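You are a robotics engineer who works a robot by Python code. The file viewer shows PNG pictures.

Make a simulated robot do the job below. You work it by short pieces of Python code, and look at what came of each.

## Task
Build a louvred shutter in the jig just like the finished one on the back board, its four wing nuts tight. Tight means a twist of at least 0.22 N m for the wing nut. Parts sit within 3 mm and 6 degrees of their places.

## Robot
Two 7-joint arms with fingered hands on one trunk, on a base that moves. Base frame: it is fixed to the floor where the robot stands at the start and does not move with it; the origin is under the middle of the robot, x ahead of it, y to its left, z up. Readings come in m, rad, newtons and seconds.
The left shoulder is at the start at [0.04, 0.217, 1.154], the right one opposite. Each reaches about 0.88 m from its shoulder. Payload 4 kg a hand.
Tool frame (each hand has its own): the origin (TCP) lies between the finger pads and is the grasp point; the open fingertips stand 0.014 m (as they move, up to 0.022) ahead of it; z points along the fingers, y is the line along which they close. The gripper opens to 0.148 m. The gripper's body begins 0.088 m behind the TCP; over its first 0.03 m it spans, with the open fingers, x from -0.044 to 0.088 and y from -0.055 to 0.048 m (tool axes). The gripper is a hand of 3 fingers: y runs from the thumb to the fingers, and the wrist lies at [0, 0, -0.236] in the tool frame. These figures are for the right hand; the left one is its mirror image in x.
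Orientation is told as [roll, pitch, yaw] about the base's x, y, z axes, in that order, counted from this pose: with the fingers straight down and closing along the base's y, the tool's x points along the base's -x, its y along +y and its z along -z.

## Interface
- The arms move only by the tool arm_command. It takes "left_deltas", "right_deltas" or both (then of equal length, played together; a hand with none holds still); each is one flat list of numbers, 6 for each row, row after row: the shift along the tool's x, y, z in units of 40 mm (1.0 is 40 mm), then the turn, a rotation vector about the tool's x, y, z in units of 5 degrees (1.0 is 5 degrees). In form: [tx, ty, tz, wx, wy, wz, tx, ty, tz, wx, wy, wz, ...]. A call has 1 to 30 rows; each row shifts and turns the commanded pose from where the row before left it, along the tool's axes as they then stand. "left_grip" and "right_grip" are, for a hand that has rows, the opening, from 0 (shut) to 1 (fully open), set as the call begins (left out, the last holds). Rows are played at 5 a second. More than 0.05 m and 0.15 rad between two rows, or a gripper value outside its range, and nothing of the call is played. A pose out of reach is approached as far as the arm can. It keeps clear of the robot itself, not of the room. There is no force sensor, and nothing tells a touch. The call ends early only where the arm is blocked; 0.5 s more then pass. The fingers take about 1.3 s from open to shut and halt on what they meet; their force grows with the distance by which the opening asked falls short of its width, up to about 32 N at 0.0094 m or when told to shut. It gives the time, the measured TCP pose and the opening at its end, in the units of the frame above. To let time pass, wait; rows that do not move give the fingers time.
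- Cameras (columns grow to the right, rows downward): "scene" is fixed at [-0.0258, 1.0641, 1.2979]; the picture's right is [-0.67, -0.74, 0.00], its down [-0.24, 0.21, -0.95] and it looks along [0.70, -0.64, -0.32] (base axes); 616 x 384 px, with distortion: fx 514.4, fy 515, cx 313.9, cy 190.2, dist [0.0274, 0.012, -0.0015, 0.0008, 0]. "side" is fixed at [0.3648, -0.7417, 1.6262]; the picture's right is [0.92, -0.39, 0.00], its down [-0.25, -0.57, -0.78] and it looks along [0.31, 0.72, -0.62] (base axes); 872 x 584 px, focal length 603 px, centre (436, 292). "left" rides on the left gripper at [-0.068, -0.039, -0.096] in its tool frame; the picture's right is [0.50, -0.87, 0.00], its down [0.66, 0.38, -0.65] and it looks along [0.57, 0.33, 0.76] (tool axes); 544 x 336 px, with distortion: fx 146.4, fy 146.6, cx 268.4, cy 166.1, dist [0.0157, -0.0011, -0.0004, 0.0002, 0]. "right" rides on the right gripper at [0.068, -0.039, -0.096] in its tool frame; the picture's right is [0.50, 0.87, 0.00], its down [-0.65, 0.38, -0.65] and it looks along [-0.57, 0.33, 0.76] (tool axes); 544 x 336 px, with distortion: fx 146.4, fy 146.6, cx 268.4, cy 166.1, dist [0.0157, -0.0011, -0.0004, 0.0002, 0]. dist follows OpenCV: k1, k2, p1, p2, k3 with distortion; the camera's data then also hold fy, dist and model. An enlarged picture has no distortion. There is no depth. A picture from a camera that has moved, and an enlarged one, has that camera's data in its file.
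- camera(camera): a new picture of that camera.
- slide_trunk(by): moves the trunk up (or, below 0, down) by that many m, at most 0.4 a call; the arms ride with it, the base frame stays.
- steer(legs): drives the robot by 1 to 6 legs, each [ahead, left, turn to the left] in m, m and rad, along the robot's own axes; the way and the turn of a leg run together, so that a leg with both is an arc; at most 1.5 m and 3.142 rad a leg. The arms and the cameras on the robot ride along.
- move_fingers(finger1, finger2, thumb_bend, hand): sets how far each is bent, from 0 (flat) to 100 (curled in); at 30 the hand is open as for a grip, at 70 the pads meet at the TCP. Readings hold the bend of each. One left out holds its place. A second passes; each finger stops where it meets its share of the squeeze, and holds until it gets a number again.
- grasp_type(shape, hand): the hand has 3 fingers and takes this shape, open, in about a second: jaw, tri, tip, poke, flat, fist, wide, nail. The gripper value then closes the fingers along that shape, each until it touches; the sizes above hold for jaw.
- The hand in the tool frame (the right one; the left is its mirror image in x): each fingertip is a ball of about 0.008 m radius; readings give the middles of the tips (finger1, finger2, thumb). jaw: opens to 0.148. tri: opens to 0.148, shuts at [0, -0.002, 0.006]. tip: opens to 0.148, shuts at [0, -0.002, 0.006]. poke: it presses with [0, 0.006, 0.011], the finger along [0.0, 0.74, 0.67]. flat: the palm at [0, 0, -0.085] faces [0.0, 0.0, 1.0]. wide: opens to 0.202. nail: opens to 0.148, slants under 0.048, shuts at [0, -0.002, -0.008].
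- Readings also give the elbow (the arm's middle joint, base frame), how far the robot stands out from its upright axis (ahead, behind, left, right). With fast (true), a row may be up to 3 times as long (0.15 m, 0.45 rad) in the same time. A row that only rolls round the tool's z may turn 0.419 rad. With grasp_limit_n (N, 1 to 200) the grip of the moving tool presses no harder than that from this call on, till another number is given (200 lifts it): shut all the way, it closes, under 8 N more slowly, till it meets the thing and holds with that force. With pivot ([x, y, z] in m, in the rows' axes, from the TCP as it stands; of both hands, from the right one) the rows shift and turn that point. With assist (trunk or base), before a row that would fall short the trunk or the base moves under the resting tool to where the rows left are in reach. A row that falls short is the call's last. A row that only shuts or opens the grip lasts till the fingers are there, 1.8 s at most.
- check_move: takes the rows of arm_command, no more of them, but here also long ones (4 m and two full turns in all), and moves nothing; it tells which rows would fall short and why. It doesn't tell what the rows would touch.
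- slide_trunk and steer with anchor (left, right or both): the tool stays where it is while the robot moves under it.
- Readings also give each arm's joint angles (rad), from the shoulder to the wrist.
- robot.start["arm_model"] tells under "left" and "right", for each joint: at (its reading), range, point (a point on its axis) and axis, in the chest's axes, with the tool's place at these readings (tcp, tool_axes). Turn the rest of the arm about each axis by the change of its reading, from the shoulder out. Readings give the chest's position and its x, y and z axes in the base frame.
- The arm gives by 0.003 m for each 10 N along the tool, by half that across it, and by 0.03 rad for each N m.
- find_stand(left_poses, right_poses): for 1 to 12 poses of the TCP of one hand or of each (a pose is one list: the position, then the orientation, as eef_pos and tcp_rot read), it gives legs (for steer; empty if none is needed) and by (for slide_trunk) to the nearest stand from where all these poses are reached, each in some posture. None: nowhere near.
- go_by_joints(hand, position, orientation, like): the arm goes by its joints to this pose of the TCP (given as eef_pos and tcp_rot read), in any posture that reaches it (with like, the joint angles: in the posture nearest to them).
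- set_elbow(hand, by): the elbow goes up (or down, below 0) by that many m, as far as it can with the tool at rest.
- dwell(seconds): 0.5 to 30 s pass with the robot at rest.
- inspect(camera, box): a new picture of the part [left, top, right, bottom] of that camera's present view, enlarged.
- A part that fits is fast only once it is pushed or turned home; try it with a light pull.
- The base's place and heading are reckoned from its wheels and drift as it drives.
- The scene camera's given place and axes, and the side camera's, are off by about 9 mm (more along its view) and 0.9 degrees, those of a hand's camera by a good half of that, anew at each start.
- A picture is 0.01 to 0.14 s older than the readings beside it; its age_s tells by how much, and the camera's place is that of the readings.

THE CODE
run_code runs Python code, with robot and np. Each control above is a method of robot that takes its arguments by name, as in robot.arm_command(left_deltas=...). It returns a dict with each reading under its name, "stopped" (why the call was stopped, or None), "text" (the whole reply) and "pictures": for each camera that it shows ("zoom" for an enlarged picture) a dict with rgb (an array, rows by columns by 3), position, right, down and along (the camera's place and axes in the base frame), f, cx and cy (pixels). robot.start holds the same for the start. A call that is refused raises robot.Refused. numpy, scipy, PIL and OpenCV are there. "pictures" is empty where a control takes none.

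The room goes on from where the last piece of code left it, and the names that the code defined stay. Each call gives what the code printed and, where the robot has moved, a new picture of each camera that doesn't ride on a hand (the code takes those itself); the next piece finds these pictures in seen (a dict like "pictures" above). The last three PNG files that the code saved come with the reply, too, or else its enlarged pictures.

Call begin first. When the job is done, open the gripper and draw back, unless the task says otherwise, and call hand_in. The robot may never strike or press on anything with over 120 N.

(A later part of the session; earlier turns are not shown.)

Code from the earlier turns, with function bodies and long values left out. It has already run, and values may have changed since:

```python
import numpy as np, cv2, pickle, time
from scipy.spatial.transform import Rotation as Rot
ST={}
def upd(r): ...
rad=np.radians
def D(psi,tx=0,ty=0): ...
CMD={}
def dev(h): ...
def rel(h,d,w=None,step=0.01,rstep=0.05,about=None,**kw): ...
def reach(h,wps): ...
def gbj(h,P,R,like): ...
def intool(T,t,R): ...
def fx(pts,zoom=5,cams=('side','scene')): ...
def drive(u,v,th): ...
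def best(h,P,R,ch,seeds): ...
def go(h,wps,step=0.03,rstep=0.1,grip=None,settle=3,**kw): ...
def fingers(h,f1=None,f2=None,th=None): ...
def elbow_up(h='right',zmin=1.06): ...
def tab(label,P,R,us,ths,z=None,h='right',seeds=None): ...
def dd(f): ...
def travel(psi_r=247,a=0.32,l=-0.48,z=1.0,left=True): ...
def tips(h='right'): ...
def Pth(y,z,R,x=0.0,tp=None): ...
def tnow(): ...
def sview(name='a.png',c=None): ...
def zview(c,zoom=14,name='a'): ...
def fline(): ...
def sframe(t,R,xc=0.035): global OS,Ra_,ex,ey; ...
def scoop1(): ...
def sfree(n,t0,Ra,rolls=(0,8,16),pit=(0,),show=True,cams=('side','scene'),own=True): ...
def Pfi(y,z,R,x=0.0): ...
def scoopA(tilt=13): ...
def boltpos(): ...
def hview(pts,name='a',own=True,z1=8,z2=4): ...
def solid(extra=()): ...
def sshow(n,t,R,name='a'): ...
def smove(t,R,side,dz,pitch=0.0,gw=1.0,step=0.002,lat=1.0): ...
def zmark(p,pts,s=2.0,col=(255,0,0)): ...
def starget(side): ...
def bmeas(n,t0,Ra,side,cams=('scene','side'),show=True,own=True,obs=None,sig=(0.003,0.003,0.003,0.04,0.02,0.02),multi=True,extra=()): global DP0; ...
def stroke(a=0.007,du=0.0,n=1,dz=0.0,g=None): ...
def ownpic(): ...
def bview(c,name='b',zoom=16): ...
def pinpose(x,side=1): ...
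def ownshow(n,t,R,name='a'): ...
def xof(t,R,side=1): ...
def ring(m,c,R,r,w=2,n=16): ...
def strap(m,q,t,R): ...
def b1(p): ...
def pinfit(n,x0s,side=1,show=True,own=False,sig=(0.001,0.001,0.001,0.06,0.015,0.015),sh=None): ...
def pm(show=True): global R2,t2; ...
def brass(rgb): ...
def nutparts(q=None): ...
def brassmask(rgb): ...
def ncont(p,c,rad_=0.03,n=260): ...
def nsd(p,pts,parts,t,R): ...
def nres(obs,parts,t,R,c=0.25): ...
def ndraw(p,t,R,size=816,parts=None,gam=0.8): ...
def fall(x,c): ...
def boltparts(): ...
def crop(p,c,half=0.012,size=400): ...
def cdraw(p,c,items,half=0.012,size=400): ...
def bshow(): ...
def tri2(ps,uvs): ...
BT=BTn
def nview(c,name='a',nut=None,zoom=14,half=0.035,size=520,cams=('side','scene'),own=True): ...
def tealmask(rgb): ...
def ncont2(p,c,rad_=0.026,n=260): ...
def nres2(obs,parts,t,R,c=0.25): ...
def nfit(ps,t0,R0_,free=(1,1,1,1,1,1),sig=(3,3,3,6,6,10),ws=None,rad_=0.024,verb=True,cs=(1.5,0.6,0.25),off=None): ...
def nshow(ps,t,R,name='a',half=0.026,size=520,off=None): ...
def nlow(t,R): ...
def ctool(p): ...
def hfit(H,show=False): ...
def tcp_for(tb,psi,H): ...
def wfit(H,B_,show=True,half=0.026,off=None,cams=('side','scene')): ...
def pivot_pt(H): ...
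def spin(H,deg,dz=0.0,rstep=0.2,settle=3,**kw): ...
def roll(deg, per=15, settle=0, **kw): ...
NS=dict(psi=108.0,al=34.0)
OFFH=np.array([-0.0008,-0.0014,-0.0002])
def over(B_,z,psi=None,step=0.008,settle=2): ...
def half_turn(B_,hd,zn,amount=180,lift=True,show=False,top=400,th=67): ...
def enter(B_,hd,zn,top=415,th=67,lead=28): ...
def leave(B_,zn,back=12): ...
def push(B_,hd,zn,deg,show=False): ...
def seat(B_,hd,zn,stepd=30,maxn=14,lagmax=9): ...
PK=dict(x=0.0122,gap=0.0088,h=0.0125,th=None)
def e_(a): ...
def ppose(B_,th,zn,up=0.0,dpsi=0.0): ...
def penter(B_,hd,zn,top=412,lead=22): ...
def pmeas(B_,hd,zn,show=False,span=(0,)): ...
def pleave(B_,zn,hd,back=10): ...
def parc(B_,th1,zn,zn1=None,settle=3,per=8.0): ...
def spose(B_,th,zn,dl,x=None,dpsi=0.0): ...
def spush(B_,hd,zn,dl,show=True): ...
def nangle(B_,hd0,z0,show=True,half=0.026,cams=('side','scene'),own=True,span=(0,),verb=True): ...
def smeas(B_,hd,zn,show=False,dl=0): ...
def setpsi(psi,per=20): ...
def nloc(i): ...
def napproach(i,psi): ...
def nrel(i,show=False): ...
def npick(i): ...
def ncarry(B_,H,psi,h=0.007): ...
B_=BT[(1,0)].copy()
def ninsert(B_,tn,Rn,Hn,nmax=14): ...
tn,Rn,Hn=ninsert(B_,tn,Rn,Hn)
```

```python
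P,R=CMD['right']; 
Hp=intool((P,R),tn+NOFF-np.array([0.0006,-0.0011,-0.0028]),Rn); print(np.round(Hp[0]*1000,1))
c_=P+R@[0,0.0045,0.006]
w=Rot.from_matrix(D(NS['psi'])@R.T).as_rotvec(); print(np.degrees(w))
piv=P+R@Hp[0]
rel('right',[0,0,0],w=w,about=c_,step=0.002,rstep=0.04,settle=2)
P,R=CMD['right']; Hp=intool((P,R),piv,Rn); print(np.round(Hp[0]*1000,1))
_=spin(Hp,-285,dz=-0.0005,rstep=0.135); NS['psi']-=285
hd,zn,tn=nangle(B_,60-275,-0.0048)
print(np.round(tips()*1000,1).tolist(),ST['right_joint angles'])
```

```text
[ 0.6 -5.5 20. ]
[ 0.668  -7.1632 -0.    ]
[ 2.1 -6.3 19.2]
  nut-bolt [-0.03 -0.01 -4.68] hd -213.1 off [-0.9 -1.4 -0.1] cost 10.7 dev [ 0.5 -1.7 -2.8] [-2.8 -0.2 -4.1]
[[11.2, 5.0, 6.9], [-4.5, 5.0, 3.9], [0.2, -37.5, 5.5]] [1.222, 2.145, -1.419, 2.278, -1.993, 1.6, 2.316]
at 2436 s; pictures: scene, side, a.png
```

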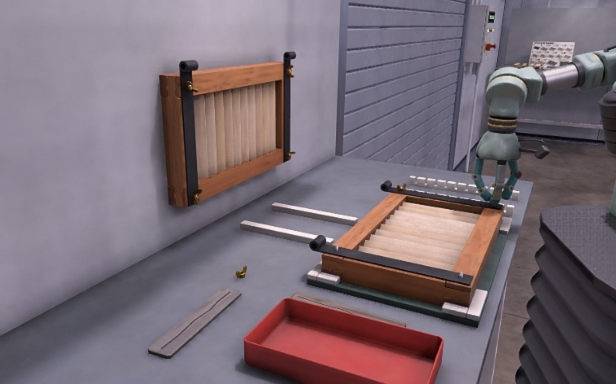

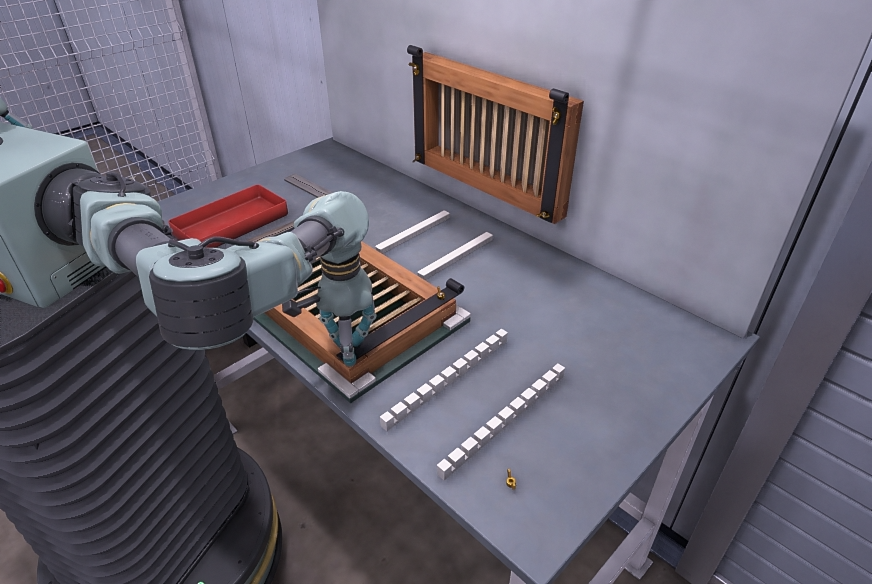

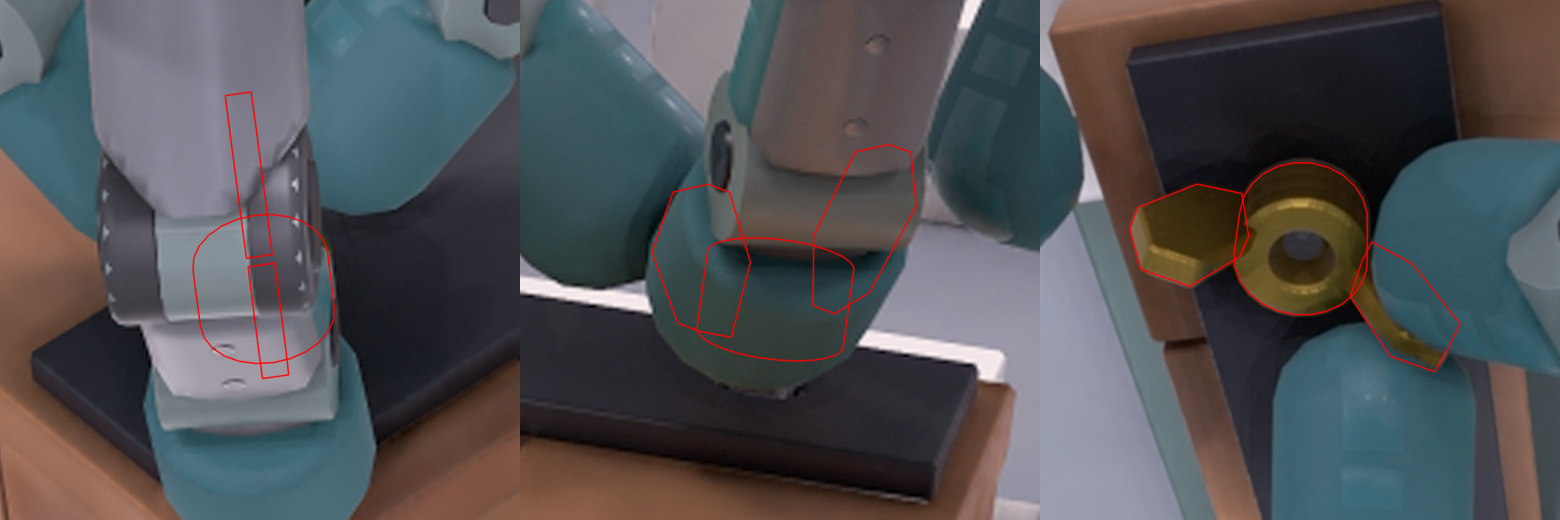

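```python
def nrelease():
    _=fingers('right',65,65,None)
    rel('right',[0,0,0.06],step=0.007,settle=0,grasp_limit_n=200)
    upd(robot.grasp_type(shape='poke',hand='right'))
def ppose(B_,th,zn,up=0.0,dpsi=0.0):
    P=B_+OFFC+PK['x']*e_(th)+PK['gap']*e_(th+90)+[0,0,zn+PK['h']+0.0065+up]
    return P,D(th-90+dpsi)
def spose(B_,th,zn,dl,x=None,dpsi=0.0):
    P=B_+OFFC+(x or PK['x'])*e_(th)+(PK['gap']-dl)*e_(th+90)+[0,0,zn+PK['h']+0.0065]
    return P,D(th-90+dpsi)
def seen_dv():
    P,R=ctool(LASTN[-1]); return P-NOFF-(CMD['right'][0]-OFFC)
def smeas(B_,hd,zn,show=False,dl=0):
    hd2,z2,t=nangle(B_,hd,zn,show=show,verb=False)
    n=e_(hd2+90); d,w=dev('right'); P,R=ctool(LASTN[-1]); P=P-NOFF
    dv=seen_dv()*1000; d=d-DEV0
    ball=P+R@[0,0,0.006]; lev=(ball-t)@e_(hd2); gp=(ball-t)@n; gv=0.5*(d@n+dv@n)
    print('  dl %.1f hd %.1f'%(dl*1000,hd2),'nut',np.round((t-B_)*1000,2),'give read %.1f seen %.1f (%.0f N) lever %.1f -> %.2f Nm  gap %.1f h %.1f'%(d@n,dv@n,gv/0.15,lev*1000,gv/0.15*lev,gp*1000,(ball-t)[2]*1000),'dv',np.round(dv,1),w,'tip',np.round(tips()[2]*1000,1))
    return hd2,z2,gv,lev,t
def phalf(B_,hd,zn,amount=180,top=425,show=False,calib=True):
    global OFFC,DEV0
    th=penter(B_,hd,zn,top=top)
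    parc(B_,th-amount,zn,zn-amount/360*0.001,settle=2)
    h1,_,_=nangle(B_,th-amount+4,zn-amount/360*0.001,show=False,verb=False); lag=h1-PK['th']; dv1=seen_dv(); tp=tips()[2]
    parc(B_,PK['th']+max(lag,0)+10,zn-amount/360*0.001,settle=0,per=6); rel('right',[0,0,0.02],step=0.007,settle=3)
    hd2,z2,t=nangle(B_,h1,zn-amount/360*0.001,show=show,verb=False); dv=seen_dv()
    print('  turned %.0f lag %.0f hd %.1f'%(th-hd2,lag,hd2),'nut',np.round((t-B_)*1000,2),'dv push',np.round(dv1*1000,1),'free',np.round(dv*1000,1),'dev',dev('right')[0],'tip',np.round(tp*1000,1),'psi',round(NS['psi']))
    B_[:2]+=0.7*(t[:2]-B_[:2])
    if calib: OFFC=OFFC-0.4*dv; DEV0=DEV0+0.4*(dev('right')[0]-DEV0)
    return hd2,z2,lag
OFFC=np.array([-0.0018,-0.0002,0.0027]); DEV0=np.array([0.6,-1.1,-2.8])
PK.update(x=0.012,h=0.013)
nrelease()
hd,zn,tn=nangle(B_,hd,zn,show=False)
for i in range(2):
    hd,zn,lag=phalf(B_,hd,zn,show=True)
```

```text
fingers [65.0, 68.0, 54.0] [[15.1, 7.8, 8.0], [-11.6, 9.3, 4.4], [0.2, -37.5, 5.5]]
  nut-bolt [ 0.02  0.17 -4.75] hd -212.4 off [-1.8 -3.   0. ] cost 53.8 dev [-0.  -1.2 -2.1] [ 0.  -0.   1.9]
  turned 176 lag 5 hd 152.1 nut [ 0.1   0.28 -5.26] dv push [-0.9 -1.2  0.9] free [-0.7 -0.   1.3] dev [-1.6 -0.6 -0.7] tip [-0.9 -0.2  5.1] psi 72
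  turned 180 lag 1 hd 151.7 nut [ 0.07  0.17 -5.8 ] dv push [-0.9 -0.8  0.9] free [ 0.9 -0.3  0.3] dev [-1.1 -2.2 -0.8] tip [-0.3  1.1  5.9] psi 73
at 2469 s; pictures: scene, side, a.png
```

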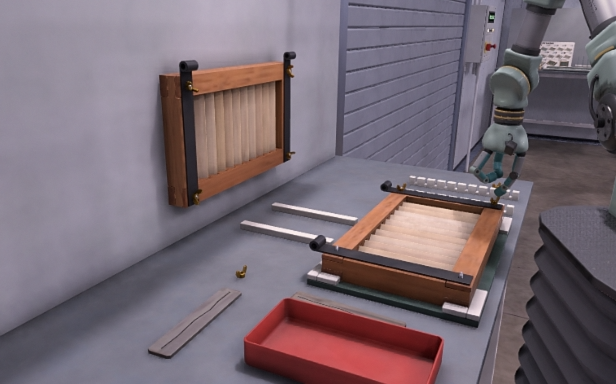

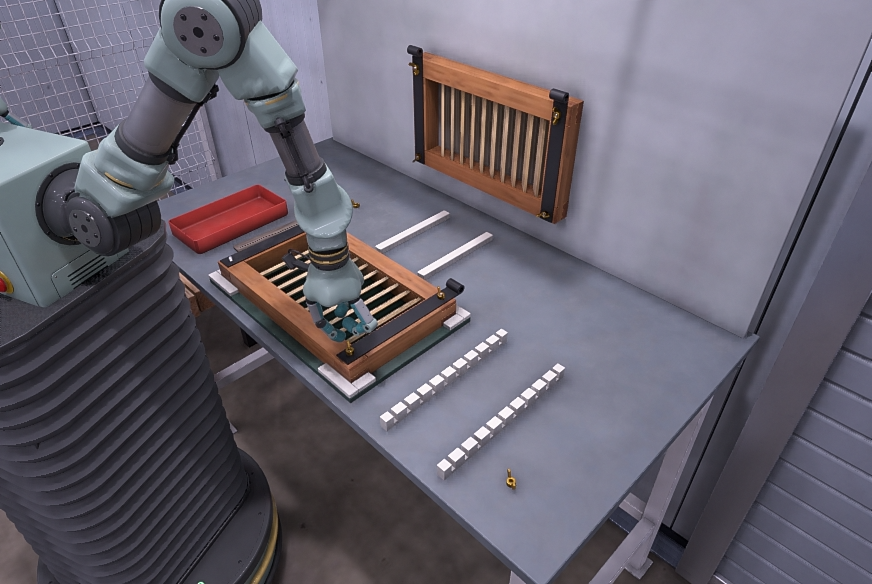

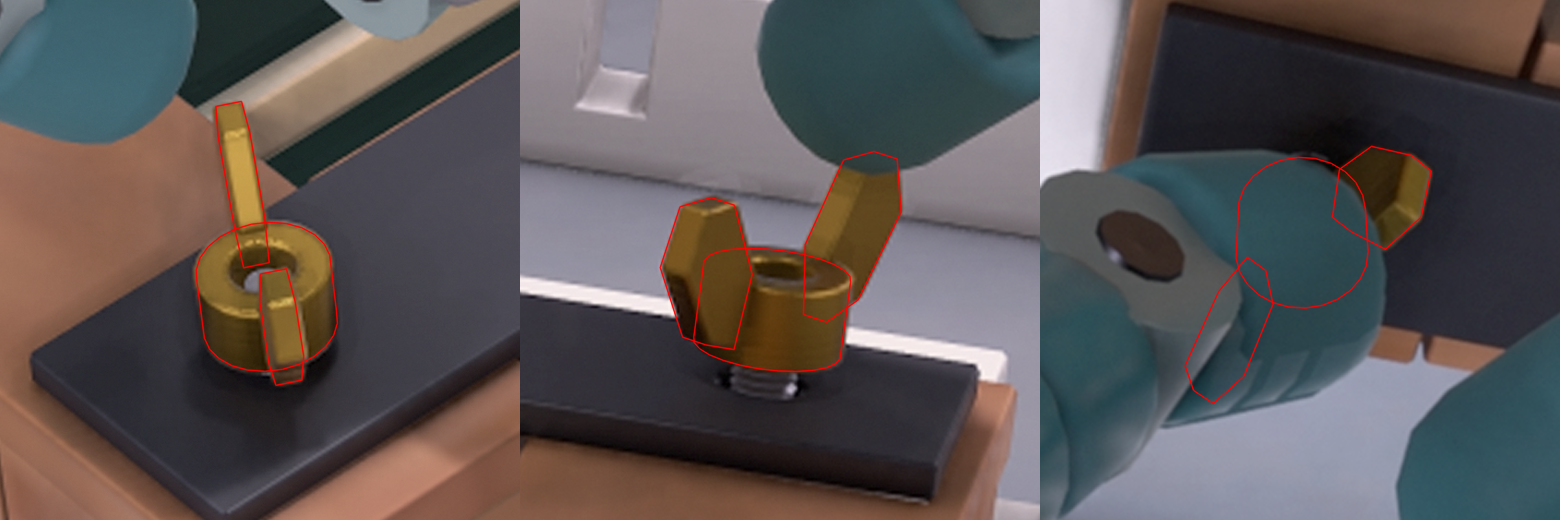

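```python
print(ST['right_joint angles'],ST["right joints allow a turn about the tool's z of"],NS['psi'])
def window(m=2.68):
    q=ST['right_joint angles'][6]; return NS['psi']+np.degrees(q-m),NS['psi']+np.degrees(q+m)
print(window())
def phalf(B_,hd,zn,amount=180,show=False,calib=True):
    global OFFC,DEV0
    lo,hi=window()
    th=penter(B_,hd,zn,top=hi)
    amount=min(amount,th-90-lo)
    parc(B_,th-amount,zn,zn-amount/360*0.001,settle=2)
    h1,_,_=nangle(B_,th-amount+4,zn-amount/360*0.001,show=False,verb=False); lag=h1-PK['th']; dv1=seen_dv(); tp=tips()[2]
    parc(B_,PK['th']+max(lag,0)+10,zn-amount/360*0.001,settle=3,per=6)
    hd2,z2,t=nangle(B_,h1,zn-amount/360*0.001,show=show,verb=False); dv=seen_dv(); d0=dev('right')[0]
    rel('right',[0,0,0.02],step=0.007,settle=0)
    print('  asked %.0f turned %.0f lag %.0f hd %.1f'%(amount,th-hd2,lag,hd2),'nut',np.round((t-B_)*1000,2),'dv push',np.round(dv1*1000,1),'free',np.round(dv*1000,1),'dev',d0,'tip',np.round(tp*1000,1),'psi',round(NS['psi']),ST['right_joint angles'])
    B_[:2]+=0.7*(t[:2]-B_[:2])
    if calib: OFFC=OFFC-0.4*dv; DEV0=DEV0+0.4*(d0-DEV0)
    return hd2,z2,lag
def rundown(B_,hd,zn,zstop=-0.00875,nmax=12):
    for i in range(nmax):
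        left=(zn-zstop)*1000*360
        if left<25: break
        hd,zn,lag=phalf(B_,hd,zn,amount=min(180,left),show=True)
        if abs(lag)>18: print('large lag'); break
    return hd,zn
hd,zn=rundown(B_,hd,zn,nmax=3)
```

```text
[-0.127, 2.559, -1.171, 2.334, -0.482, 0.267, 2.918] [0.175, -6.283] 72.72308683352915
(np.float64(86.35948235764275), np.float64(393.46486054776403))
  asked 155 turned 150 lag 5 hd 181.5 nut [ 0.01  0.13 -6.27] dv push [-0.5 -1.7  1.2] free [-0.2 -1.1  1.2] dev [ 1.2 -2.4 -0.3] tip [-0.1  0.2  6.3] psi 102 [-0.077, 2.546, -1.19, 2.34, -0.644, 0.288, 2.552]
  asked 177 turned 169 lag 8 hd 192.5 nut [ 0.03 -0.06 -6.67] dv push [ 0.6 -2.   1. ] free [ 0.8 -0.1  1.6] dev [ 1.7 -1.7  1.7] tip [ 0.7 -0.6  5.3] psi 112 [-0.035, 2.527, -1.194, 2.33, -0.784, 0.326, 2.466]
  asked 180 turned 174 lag 5 hd 198.2 nut [ 0.06  0.02 -7.13] dv push [ 0.3 -1.7  1.7] free [ 0.8 -0.6  2. ] dev [-0.  -1.9  1.3] tip [-0.7  0.4  5.9] psi 118 [0.016, 2.517, -1.197, 2.334, -0.915, 0.365, 2.477]
at 2507 s; pictures: scene, side, a.png
```

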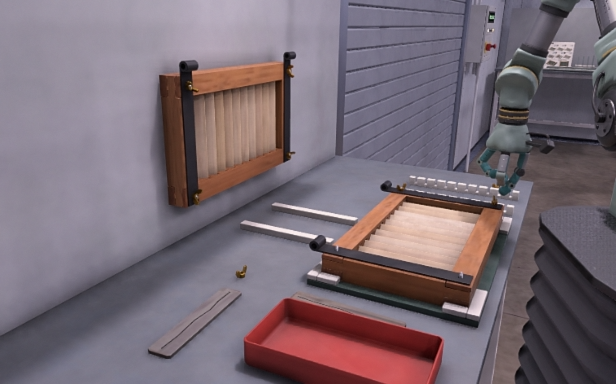

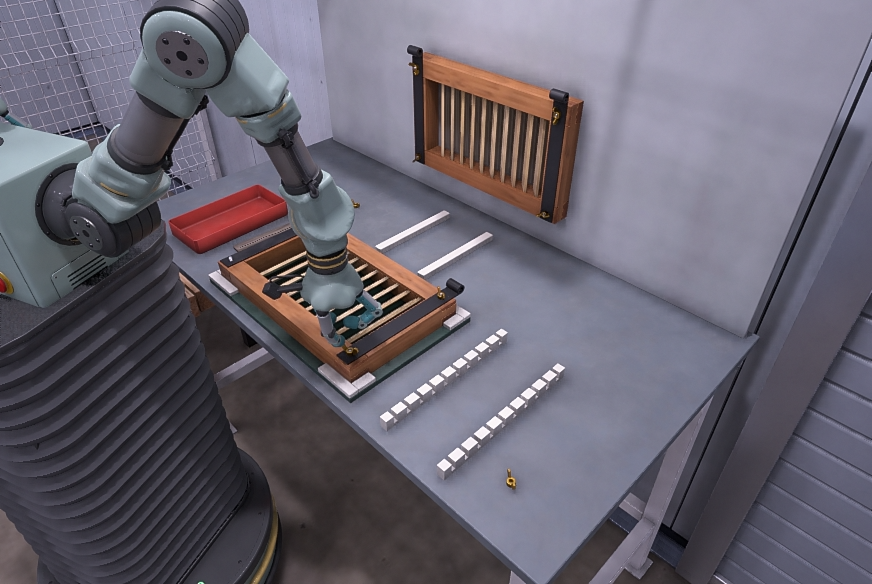

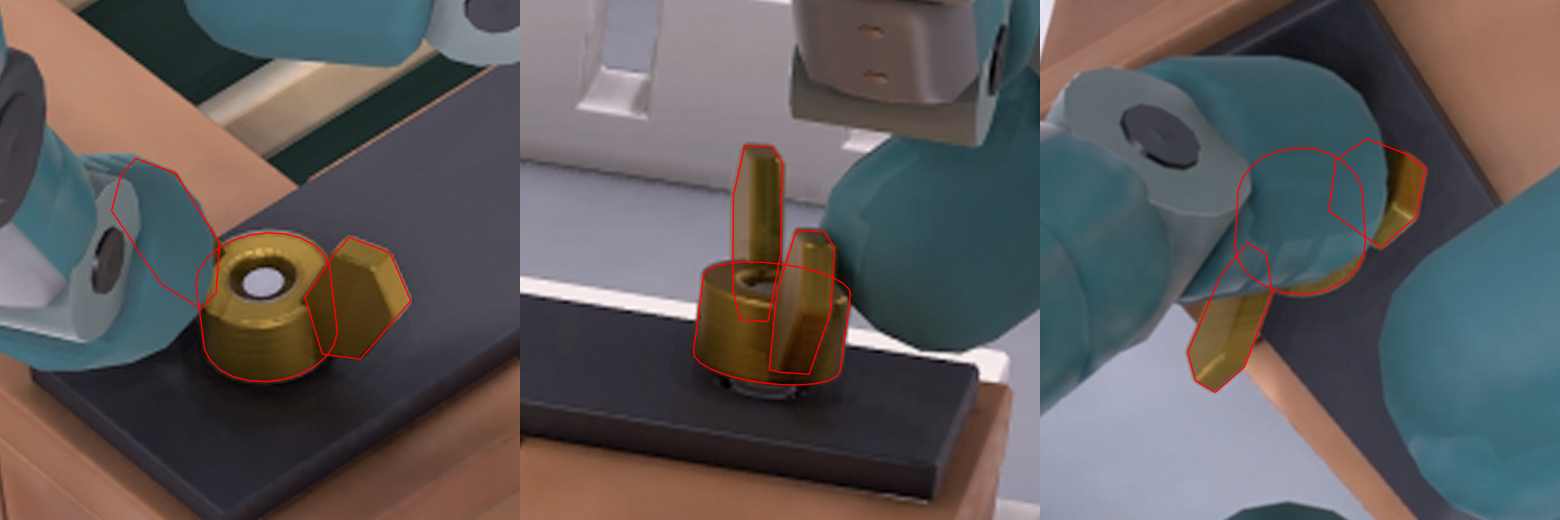

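```python
hd,zn=rundown(B_,hd,zn,nmax=4)
```

```text
asked 180 turned 172 lag 8 hd 206.3 nut [ 0.01  0.03 -7.57] dv push [ 0.5 -2.3  2. ] free [ 1.1 -0.1  1.4] dev [ 1.2 -1.5  2.1] tip [-0.3  0.   5.9] psi 126 [0.08, 2.489, -1.197, 2.328, -1.07, 0.424, 2.449]
  asked 180 turned 175 lag 5 hd 211.5 nut [ 0.08  0.03 -8.04] dv push [ 0.6 -1.7  2.3] free [ 0.7 -0.2  1.5] dev [ 1.4 -1.4  2.4] tip [0.1 0.2 6.5] psi 132 [0.183, 2.461, -1.196, 2.328, -1.237, 0.532, 2.461]
  asked 180 turned 174 lag 6 hd 217.7 nut [ 0.09  0.01 -8.51] dv push [ 0.8 -1.3  1.9] free [1.1 0.1 1.6] dev [ 2.2 -1.8  3.2] tip [-0.7 -0.5  6. ] psi 138 [0.283, 2.428, -1.203, 2.323, -1.356, 0.639, 2.402]
  asked 87 turned 77 lag 12 hd 321.1 nut [-0.27 -0.95 -8.59] dv push [0.9 2.  0.8] free [-0.5  1.2  1.5] dev [ 2.3 -2.2  4.6] tip [0.2 0.  5.7] psi 243 [0.435, 2.349, -1.19, 2.236, -1.454, 0.857, 0.508]
at 2557 s; pictures: scene, side, a.png
```

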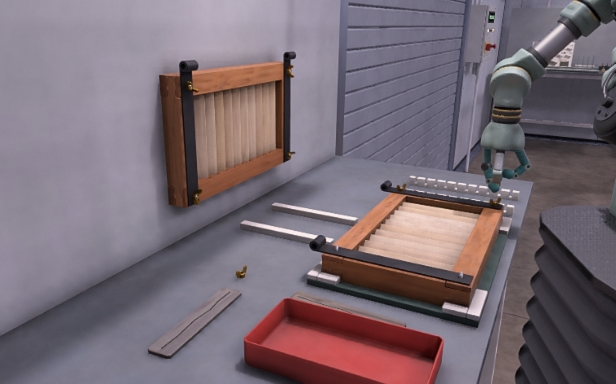

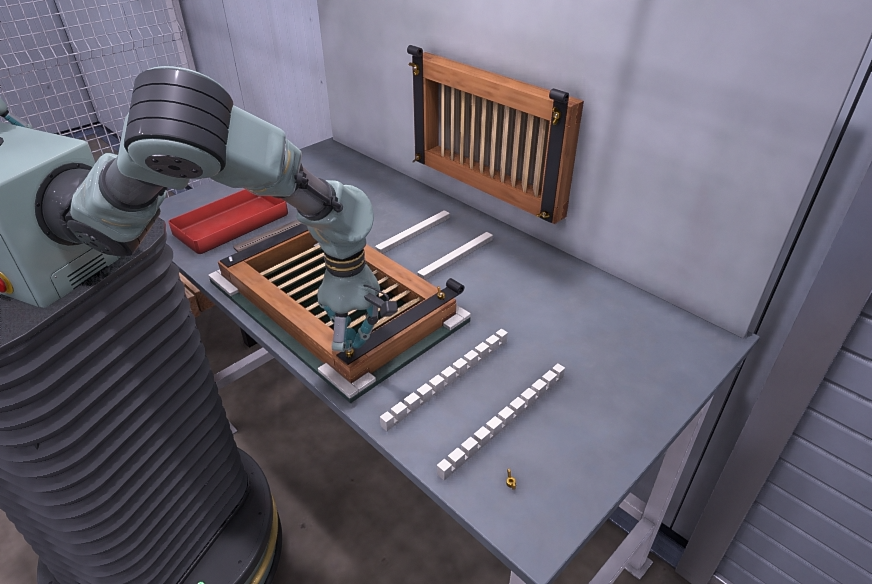

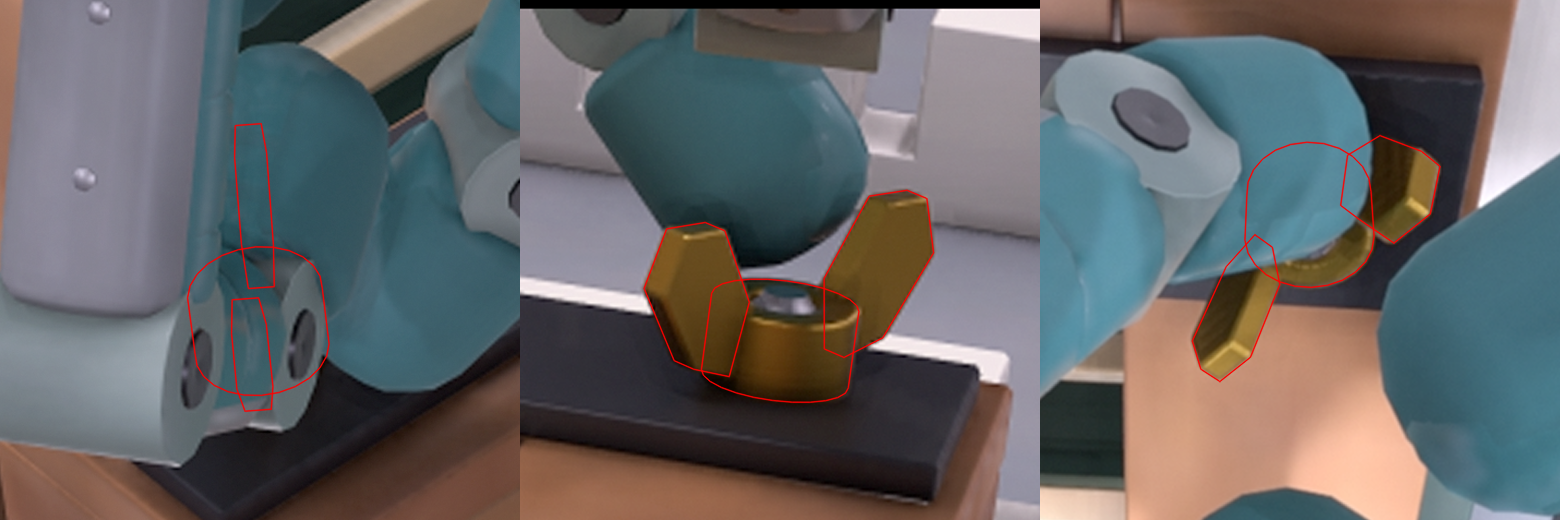

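```python
def recal(B_,hd,zn,g=0.8):
    global OFFC,DEV0
    hd2,z2,t=nangle(B_,hd,zn,show=False,verb=False); dv=seen_dv(); d0=dev('right')[0]
    OFFC=OFFC-g*dv; DEV0=DEV0+0.6*(d0-DEV0); B_[:2]+=0.7*(t[:2]-B_[:2]); print('  recal',np.round(dv*1000,1),'OFFC',np.round(OFFC*1000,1),'DEV0',np.round(DEV0,1))
def pseat(B_,hd,zn,stepd=20,nmax=14,lagmax=13):
    lo,hi=window(); th=penter(B_,hd,zn,top=hi); hd=th
    parc(B_,th+10,zn); recal(B_,hd,zn); tot=0
    for i in range(nmax):
        if hd-stepd-90<lo:
            pleave(B_,zn,hd); lo,hi=window(); th=penter(B_,hd,zn,top=hi); hd=th
        parc(B_,hd-stepd,zn)
        h0=hd; hd,z2,gv,lev,t=smeas(B_,hd-stepd*0.5,zn,show=True); tot+=h0-hd
        lag=hd-PK['th']; print('     lag %.1f total %.0f'%(lag,tot))
        if lag>lagmax: break
    return hd,z2
hd,zn=pseat(B_,hd,zn,stepd=24,lagmax=17)
```

```text
recal [-0.3  1.1  0.6] OFFC [-3.2 -0.6 -2.7] DEV0 [ 2.  -1.4  4.3]
  dl 0.0 hd 303.2 nut [-0.15 -0.14 -8.74] give read -0.4 seen 0.8 (1 N) lever 13.7 -> 0.02 Nm  gap 8.5 h 14.7 dv [ 1.1 -0.3  1. ] [ 2.7 -5.3 -1. ] tip [ 0.6 -0.5  7.7]
     lag 6.1 total 18
  dl 0.0 hd 285.7 nut [-0.04 -0.2  -8.85] give read 0.3 seen 1.9 (7 N) lever 14.2 -> 0.10 Nm  gap 9.4 h 14.8 dv [ 2.2 -0.9  1. ] [ 0.8 -4.9 -1.4] tip [ 0.4 -0.3  6.3]
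     lag 6.5 total 35
  dl 0.0 hd 268.8 nut [-0.45 -0.07 -8.82] give read 0.9 seen 1.5 (8 N) lever 14.4 -> 0.12 Nm  gap 9.2 h 14.8 dv [ 1.5 -1.5  1.1] [ 0.1 -6.1 -4.7] tip [ 0.4 -0.3  6.3]
     lag 7.1 total 52
  dl 0.0 hd 257.3 nut [-0.04 -0.04 -8.93] give read 1.1 seen 2.6 (12 N) lever 14.7 -> 0.18 Nm  gap 8.7 h 15.1 dv [ 2.3 -1.7  1.2] [ 2.4 -6.7 -3.8] tip [ 0.4 -0.3  6.3]
     lag 12.5 total 64
  dl 0.0 hd 246.5 nut [-0.    0.11 -8.92] give read 2.1 seen 3.2 (18 N) lever 15.1 -> 0.27 Nm  gap 9.1 h 15.3 dv [ 2.4 -2.5  1.5] [ 7.  -4.  -4.4] tip [ 0.4 -0.3  6.3]
     lag 13.1 total 75
  dl 0.0 hd 237.0 nut [ 0.01  0.2  -8.93] give read 2.0 seen 3.1 (17 N) lever 15.0 -> 0.25 Nm  gap 8.7 h 14.5 dv [ 2.1 -2.5  0.7] [-0.9 -4.9 -2. ] tip [ 0.4 -0.3  6.3]
     lag 14.5 total 84
  dl 0.0 hd 228.4 nut [ 0.03  0.37 -8.9 ] give read 1.6 seen 3.1 (16 N) lever 15.5 -> 0.24 Nm  gap 8.6 h 14.9 dv [ 1.5 -3.   1.1] [ 3.3 -5.  -0.9] tip [ 0.4 -0.3  6.3]
     lag 15.4 total 93
  dl 0.0 hd 399.8 nut [ 0.41 -0.17 -8.93] give read 1.5 seen 2.1 (12 N) lever 13.2 -> 0.16 Nm  gap 7.8 h 15.1 dv [-1.7  1.3  1.3] [ 6.6 -2.5 -8.2] tip [-0.5  0.1  6.2]
     lag 15.4 total 101
  dl 0.0 hd 391.1 nut [ 0.41 -0.17 -8.94] give read 1.9 seen 2.5 (15 N) lever 13.7 -> 0.20 Nm  gap 8.3 h 15.1 dv [-1.3  2.2  1.3] [ 8.5 -0.7 -3.4] tip [ 1.1 -0.4  5.4]
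     lag 15.2 total 110
  dl 0.0 hd 383.4 nut [ 0.45 -0.17 -8.93] give read 1.1 seen 2.8 (13 N) lever 13.4 -> 0.17 Nm  gap 8.3 h 15.2 dv [-1.4  2.4  1.4] [13.   0.6 -6.1] tip [-0.2  0.2  7.1]
     lag 16.3 total 118
  dl 0.0 hd 376.5 nut [ 0.41 -0.2  -8.96] give read 2.1 seen 3.3 (18 N) lever 14.4 -> 0.26 Nm  gap 8.5 h 15.8 dv [-0.3  3.3  1.9] [ 7.9 -5.1 -2.3] tip [-0.3  0.3  6.6]
     lag 17.2 total 125
at 2582 s; pictures: scene, side, a.png
```

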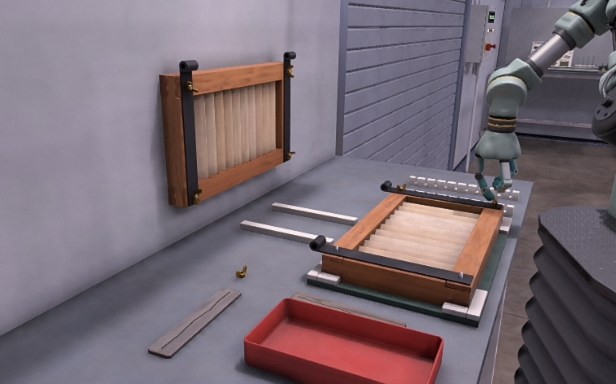

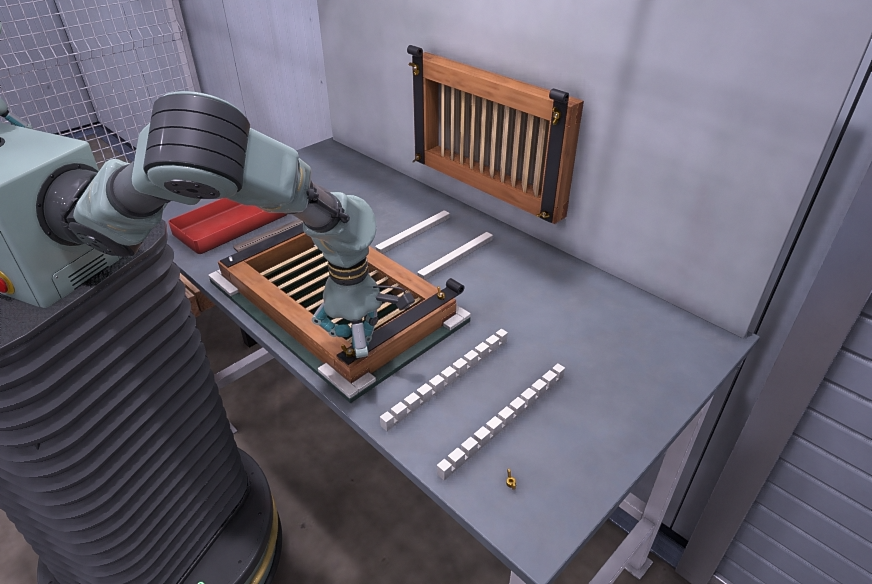

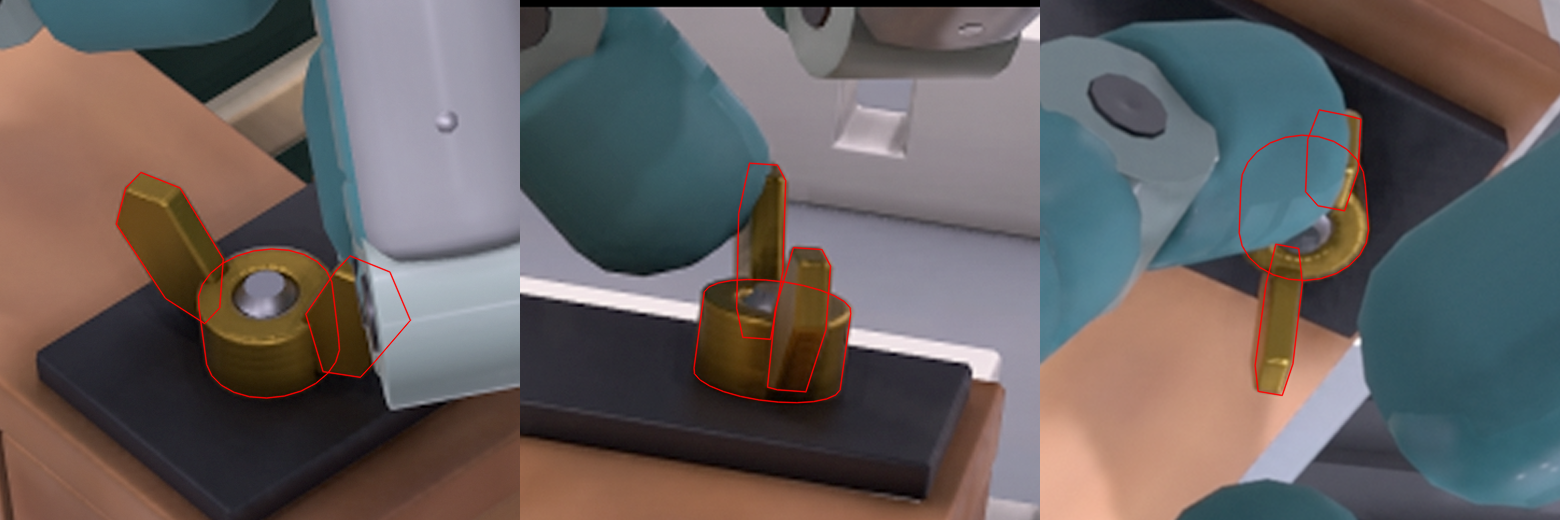

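```python
for f in [spush, recal, pseat, rundown, phalf, nangle]:
    try:
        dd(f)
    except Exception as e:
        print('ERR',f,e)
    print('-----')
print(PK,NS,OFFH,OFFC,DEV0,B_,hd,zn)
```

```text
spush go 'right' spose B_, hd zn, dl () 0.0015 0.04 4 ('step', 'rstep', 'settle') () =>_, hd; PK 'th' =>; hd 90 - NS 'psi' =>; smeas B_, hd zn, show dl ()
-----
recal nangle B_, hd zn False False ('show', 'verb') () =>hd2, z2; =>t; seen_dv () =>dv; dev 'right' () 0 =>d0; OFFC g, dv * - =>OFFC; DEV0 0.6 d0 DEV0 - * + =>DEV0; B_ None 2 0.7 t None 2 B_ None 2 - * += =>; print '  recal' np round|self dv 1000 * 1 () 'OFFC' np round|self OFFC 1000 * 1 () 'DEV0' np round|self DEV0 1 () ()
-----
pseat window () =>lo, hi; penter B_, hd zn, hi ('top',) () =>th, th; =>hd; parc B_, th 10 + zn () recal B_, hd zn () 0 =>tot; range nmax () =>i; hd, stepd - 90 - lo bool(<) pleave B_, zn hd () window () =>lo, hi; penter B_, hd zn, hi ('top',) () =>th, th; =>hd; parc B_, hd stepd - zn () hd =>h0; smeas B_, hd stepd 0.5 * - zn True ('show',) () =>hd, z2; =>gv, lev; =>t, tot; h0, hd - += =>tot; hd PK 'th' - =>lag; print '     lag %.1f total %.0f' lag tot % () lag lagmax bool(>) hd, z2 hd z2
-----
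rundown range nmax () =>i; zn, zstop - 1000 * 360 * =>left; left 25 bool(<) hd, zn phalf B_, hd zn min 180 left () True ('amount', 'show') () =>hd, zn; =>lag; abs lag () 18 bool(>) print 'large lag' () hd, zn hd, zn
-----
phalf window () =>lo, hi; penter B_, hd zn, hi ('top',) () =>th; min amount, th 90 - lo - () =>amount; parc B_, th amount - zn, zn amount 360 / 0.001 * - 2 ('settle',) () nangle B_, th amount - 4 + zn, amount 360 / 0.001 * - False False ('show', 'verb') () =>h1; =>_, h1; PK 'th' - =>lag; seen_dv () =>dv1; tips () 2 =>tp; parc B_ PK 'th' max lag 0 () + 10 + zn, amount 360 / 0.001 * - 3 6 ('settle', 'per') () nangle B_, h1 zn, amount 360 / 0.001 * - show False ('show', 'verb') () =>hd2, z2; =>t; seen_dv () =>dv; dev 'right' () 0 =>d0; rel 'right' (0, 0, 0.02) 0.007 0 ('step', 'settle') () print '  asked %.0f turned %.0f lag %.0f hd %.1f' amount, th hd2 - lag, hd2 % 'nut' np round|self t B_ - 1000 * 2 () 'dv push' np round|self dv1 1000 * 1 () 'free' np round|self dv 1000 * 1 () 'dev' d0 'tip' np round|self tp 1000 * 1 () 'psi' round NS 'psi' () ST 'right_joint angles' () B_ None 2 0.7 t None 2 B_ None 2 - * += =>; calib OFFC 0.4 dv * - =>OFFC; DEV0 0.4 d0 DEV0 - * + =>DEV0; hd2, z2 lag
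-----
nangle B_ 0 0 z0 0.007 + + =>c; fx c 16 cams () s =>s, s; 0 =>ps; =>s; own ps look 'right' c OFFH + 5 ('zoom',) () += =>ps; span d =>d; nfit ps, B_ 0 0 z0 + Rz rad hd0, d + () () (1, 1, 1, 0, 0, 1) (0.7, 0.7, 1.5, 1, 1, 25) own OFFH copy|self () None 0.019 False ('free', 'sig', 'off', 'rad_', 'verb') () NOFF copy|self () + =>res; =>d; res sort|self <code object <lambda> at 0x7f30301842d0, file "code433", line 6> ('key',) () res 0 =>t, R; =>c_; =>o; np degrees|self np arctan2|self R (1, 0) R (0, 0) () () =>hd; hd0 hd hd0 - 90 + 180 % + 90 - =>hd; verb print '  nut-bolt' np round|self t, B_ - 1000 * 2 () 'hd %.1f' hd % 'off' np round|self o 1000 * 1 () 'cost' round c_ 1 () 'dev' dev 'right' () () () show sheet ps p =>p; cdraw p B_ (0, 0, 0.003) + p 'cam' 'right' bool(==) o 0 + nutparts () t p 'cam' 'right' bool(==) o 0 + R (255, 0, 0) half 520 () =>p; 'a' 3 ('cols',) () o globals () 'NOFF' =>; ps globals () 'LASTN' =>; hd t 2 B_ 2 - t =>s; =>d; =>p;
-----
{'x': 0.012, 'gap': 0.0088, 'h': 0.013, 'th': np.float64(359.38518067588575)} {'psi': np.float64(269.38518067588575), 'al': 28.0} [-0.0008 -0.0014 -0.0002] [-0.0032 -0.0006 -0.0027] [ 1.9846 -1.3516  4.2831] [0.1979 0.4896 0.918 ] 376.54028586521804 -0.008962636854065287
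at 2582 s; pictures: none, as the robot has not moved
```

```python
for f in [spose, smeas, penter, parc, pleave, window, seen_dv, nloc, napproach, npick, ncarry, ninsert, spin, nrelease, wfit, fx, travel, drive]:
    try:
        dd(f)
    except Exception as e:
        print('ERR',f,e)
    print('-----')
import inspect as _i
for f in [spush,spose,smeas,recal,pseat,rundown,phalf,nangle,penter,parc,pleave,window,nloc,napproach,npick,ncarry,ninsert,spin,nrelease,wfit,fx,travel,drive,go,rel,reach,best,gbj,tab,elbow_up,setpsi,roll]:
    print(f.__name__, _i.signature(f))
```

```text
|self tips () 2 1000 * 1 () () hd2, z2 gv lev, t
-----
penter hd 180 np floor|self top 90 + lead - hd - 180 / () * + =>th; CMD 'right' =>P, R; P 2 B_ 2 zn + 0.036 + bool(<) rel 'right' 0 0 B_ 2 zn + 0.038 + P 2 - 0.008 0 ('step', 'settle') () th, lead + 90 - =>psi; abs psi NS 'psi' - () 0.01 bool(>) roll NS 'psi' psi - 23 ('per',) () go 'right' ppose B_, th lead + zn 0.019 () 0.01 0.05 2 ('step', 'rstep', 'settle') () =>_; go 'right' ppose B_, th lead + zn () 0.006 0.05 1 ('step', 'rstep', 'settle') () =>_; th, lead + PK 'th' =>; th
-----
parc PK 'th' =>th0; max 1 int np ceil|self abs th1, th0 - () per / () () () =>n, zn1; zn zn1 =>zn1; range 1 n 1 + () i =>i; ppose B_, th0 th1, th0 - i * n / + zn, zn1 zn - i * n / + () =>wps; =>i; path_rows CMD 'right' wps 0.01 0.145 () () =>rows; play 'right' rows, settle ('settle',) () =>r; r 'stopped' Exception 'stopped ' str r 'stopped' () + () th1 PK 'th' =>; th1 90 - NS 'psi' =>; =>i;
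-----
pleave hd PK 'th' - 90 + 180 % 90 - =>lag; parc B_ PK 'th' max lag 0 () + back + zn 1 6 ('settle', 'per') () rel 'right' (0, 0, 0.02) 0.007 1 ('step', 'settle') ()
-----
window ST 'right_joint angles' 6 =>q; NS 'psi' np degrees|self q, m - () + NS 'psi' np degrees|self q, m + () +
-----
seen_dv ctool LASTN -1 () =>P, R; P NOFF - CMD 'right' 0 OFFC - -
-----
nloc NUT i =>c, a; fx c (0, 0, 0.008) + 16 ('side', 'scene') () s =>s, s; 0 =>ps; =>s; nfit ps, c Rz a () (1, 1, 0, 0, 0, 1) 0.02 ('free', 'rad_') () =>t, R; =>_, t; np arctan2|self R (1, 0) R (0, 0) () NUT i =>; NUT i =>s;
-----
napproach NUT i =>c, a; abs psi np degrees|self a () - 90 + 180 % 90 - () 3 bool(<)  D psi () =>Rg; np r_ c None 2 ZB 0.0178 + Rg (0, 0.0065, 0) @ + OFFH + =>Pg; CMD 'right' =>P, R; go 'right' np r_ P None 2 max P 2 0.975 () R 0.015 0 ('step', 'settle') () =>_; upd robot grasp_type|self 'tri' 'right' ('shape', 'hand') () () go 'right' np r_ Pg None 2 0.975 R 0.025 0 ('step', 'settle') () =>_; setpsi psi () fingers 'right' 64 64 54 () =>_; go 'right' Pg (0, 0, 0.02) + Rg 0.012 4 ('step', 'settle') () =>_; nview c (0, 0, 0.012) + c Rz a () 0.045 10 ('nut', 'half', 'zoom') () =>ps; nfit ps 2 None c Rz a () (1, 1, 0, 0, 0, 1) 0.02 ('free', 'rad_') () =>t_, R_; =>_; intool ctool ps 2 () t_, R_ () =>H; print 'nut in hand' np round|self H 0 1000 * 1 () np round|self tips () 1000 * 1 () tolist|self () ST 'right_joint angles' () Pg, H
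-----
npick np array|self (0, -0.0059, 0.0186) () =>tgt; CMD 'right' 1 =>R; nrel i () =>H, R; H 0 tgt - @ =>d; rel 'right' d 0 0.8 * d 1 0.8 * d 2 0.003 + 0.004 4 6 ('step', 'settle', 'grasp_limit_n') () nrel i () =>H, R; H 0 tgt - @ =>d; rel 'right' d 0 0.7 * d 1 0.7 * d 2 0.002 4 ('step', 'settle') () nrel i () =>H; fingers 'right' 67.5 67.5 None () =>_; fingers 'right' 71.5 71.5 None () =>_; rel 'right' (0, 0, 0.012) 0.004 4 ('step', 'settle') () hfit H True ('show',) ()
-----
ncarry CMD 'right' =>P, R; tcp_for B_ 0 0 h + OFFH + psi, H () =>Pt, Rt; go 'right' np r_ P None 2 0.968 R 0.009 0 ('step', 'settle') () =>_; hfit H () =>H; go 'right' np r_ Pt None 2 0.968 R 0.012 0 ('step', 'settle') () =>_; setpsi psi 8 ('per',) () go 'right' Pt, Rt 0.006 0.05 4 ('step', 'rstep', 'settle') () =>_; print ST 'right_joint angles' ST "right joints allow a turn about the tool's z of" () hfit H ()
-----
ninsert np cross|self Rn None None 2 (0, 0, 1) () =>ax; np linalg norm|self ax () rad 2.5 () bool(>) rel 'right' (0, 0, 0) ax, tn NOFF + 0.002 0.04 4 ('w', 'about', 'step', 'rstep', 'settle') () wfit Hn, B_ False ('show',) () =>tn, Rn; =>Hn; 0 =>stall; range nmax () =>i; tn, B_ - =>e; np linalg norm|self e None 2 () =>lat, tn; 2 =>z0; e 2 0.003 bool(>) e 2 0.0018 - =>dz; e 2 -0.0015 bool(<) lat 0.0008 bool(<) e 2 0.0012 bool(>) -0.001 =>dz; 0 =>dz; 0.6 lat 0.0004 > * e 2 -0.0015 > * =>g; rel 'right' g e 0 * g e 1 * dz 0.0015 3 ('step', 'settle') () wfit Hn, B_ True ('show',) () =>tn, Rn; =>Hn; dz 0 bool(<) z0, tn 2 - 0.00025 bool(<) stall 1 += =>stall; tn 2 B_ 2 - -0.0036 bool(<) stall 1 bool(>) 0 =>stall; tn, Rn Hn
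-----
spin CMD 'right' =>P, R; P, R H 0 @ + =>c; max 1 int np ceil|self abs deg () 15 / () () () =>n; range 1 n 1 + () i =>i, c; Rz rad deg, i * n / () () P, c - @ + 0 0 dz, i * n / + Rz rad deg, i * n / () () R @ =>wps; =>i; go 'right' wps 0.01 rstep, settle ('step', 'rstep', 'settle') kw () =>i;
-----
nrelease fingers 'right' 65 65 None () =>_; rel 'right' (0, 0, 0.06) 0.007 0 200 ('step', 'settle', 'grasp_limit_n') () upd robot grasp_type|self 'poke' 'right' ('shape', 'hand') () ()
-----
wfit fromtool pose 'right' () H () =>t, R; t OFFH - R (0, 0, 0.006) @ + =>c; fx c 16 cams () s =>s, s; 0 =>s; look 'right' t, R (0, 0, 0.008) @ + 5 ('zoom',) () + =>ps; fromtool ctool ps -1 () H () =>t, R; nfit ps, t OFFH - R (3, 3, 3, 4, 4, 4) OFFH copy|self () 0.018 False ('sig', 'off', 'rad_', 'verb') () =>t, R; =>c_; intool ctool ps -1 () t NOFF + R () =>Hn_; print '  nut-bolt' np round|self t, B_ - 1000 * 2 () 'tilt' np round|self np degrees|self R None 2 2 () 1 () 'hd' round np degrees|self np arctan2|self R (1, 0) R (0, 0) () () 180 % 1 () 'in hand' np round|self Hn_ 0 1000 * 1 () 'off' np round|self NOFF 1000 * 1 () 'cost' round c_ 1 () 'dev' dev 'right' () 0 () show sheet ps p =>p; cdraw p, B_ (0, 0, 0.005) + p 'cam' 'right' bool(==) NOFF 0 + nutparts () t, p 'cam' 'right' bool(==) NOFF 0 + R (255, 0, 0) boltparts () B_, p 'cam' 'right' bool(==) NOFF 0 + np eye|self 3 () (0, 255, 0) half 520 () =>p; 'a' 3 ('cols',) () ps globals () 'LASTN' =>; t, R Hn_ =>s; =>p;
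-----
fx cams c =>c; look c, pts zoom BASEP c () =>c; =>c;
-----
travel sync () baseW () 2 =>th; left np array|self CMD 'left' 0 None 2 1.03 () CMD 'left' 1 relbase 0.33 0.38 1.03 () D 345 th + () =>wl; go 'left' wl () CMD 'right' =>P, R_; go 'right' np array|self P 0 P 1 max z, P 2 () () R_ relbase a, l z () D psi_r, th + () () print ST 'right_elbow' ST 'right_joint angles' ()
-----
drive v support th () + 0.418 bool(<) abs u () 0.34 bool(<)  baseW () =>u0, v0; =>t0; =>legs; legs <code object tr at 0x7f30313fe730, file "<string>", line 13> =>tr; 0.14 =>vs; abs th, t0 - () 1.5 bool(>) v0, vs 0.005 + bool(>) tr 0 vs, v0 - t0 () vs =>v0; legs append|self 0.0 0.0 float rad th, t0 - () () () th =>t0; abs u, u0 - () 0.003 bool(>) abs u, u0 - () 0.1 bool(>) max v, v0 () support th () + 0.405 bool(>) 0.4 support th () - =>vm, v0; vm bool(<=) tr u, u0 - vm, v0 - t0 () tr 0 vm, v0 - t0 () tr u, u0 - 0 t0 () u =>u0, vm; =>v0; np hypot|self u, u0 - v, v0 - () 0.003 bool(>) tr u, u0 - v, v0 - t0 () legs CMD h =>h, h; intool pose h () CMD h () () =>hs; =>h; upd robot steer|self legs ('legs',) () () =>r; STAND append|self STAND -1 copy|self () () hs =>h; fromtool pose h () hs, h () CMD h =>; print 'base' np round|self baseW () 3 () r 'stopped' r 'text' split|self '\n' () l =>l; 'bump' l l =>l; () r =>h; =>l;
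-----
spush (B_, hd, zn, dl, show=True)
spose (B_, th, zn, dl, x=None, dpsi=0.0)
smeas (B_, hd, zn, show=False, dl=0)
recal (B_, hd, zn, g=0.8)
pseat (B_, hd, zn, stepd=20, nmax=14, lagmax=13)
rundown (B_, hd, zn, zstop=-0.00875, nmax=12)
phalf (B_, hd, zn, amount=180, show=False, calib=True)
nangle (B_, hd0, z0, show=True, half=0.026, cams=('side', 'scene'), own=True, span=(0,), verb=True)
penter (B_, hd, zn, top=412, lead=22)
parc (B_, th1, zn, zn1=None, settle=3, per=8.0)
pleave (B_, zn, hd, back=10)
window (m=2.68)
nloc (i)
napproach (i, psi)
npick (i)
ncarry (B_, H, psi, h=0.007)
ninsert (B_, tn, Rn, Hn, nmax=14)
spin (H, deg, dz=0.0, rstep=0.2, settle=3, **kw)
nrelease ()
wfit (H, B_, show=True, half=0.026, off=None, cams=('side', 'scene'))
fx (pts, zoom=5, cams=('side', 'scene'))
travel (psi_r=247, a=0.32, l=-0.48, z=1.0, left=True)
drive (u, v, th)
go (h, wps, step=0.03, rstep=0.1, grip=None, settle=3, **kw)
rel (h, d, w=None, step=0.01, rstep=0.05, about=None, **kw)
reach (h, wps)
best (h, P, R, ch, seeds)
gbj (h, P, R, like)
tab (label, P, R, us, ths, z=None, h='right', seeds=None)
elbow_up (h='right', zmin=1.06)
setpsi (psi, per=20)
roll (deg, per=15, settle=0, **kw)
at 2582 s; pictures: none, as the robot has not moved
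```

```python
dd(spose); dd(smeas); dd(spush)
hd,z2,gv,lev,t=spush(B_,hd,zn,-0.003)
recal(B_,hd,zn)
PK['x']=0.0126
hd,z2,gv,lev,t=spush(B_,hd,zn,0.002)
```

```text
spose B_ OFFC + x PK 'x' e_ th () * + PK 'gap' dl - e_ th 90 + () * + 0 0 zn PK 'h' + 0.0065 + + =>P; P D th 90 - dpsi + ()
smeas nangle B_, hd zn, show False ('show', 'verb') () =>hd2, z2; =>t; e_ hd2 90 + () =>n; dev 'right' () =>d, w; ctool LASTN -1 () =>P, R; P NOFF - =>P; seen_dv () 1000 * =>dv, d; DEV0 - =>d; P, R (0, 0, 0.006) @ + =>ball, ball; t - e_ hd2 () @ =>lev, ball; t - n @ =>gp; 0.5 d, n @ dv, n @ + * =>gv; print '  dl %.1f hd %.1f' dl 1000 * hd2 % 'nut' np round|self t, B_ - 1000 * 2 () 'give read %.1f seen %.1f (%.0f N) lever %.1f -> %.2f Nm  gap %.1f h %.1f' d, n @ dv, n @ gv 0.15 / lev 1000 * gv 0.15 / lev * gp 1000 * ball, t - 2 1000 * % 'dv' np round|self dv 1 () w 'tip' np round|self tips () 2 1000 * 1 () () hd2, z2 gv lev, t
spush go 'right' spose B_, hd zn, dl () 0.0015 0.04 4 ('step', 'rstep', 'settle') () =>_, hd; PK 'th' =>; hd 90 - NS 'psi' =>; smeas B_, hd zn, show dl ()
  dl -3.0 hd 376.4 nut [ 0.44 -0.12 -8.92] give read -1.2 seen -0.1 (-4 N) lever 11.6 -> -0.05 Nm  gap 12.0 h 15.2 dv [ 0.1 -0.1  1.8] [ 1.2 -0.7 -0.7] tip [-0.2  1.   5.9]
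  recal [ 0.1 -0.1  1.8] OFFC [-3.2 -0.5 -4.2] DEV0 [ 1.8 -2.2  4.3]
  dl 2.0 hd 376.2 nut [ 0.14 -0.05 -8.99] give read -0.0 seen 1.3 (4 N) lever 12.0 -> 0.05 Nm  gap 8.2 h 14.9 dv [-0.8  1.1  1.4] [ 1.5 -1.6  2.1] tip [ 0.2 -0.6  7.5]
at 2587 s; pictures: scene, side, a.png
```

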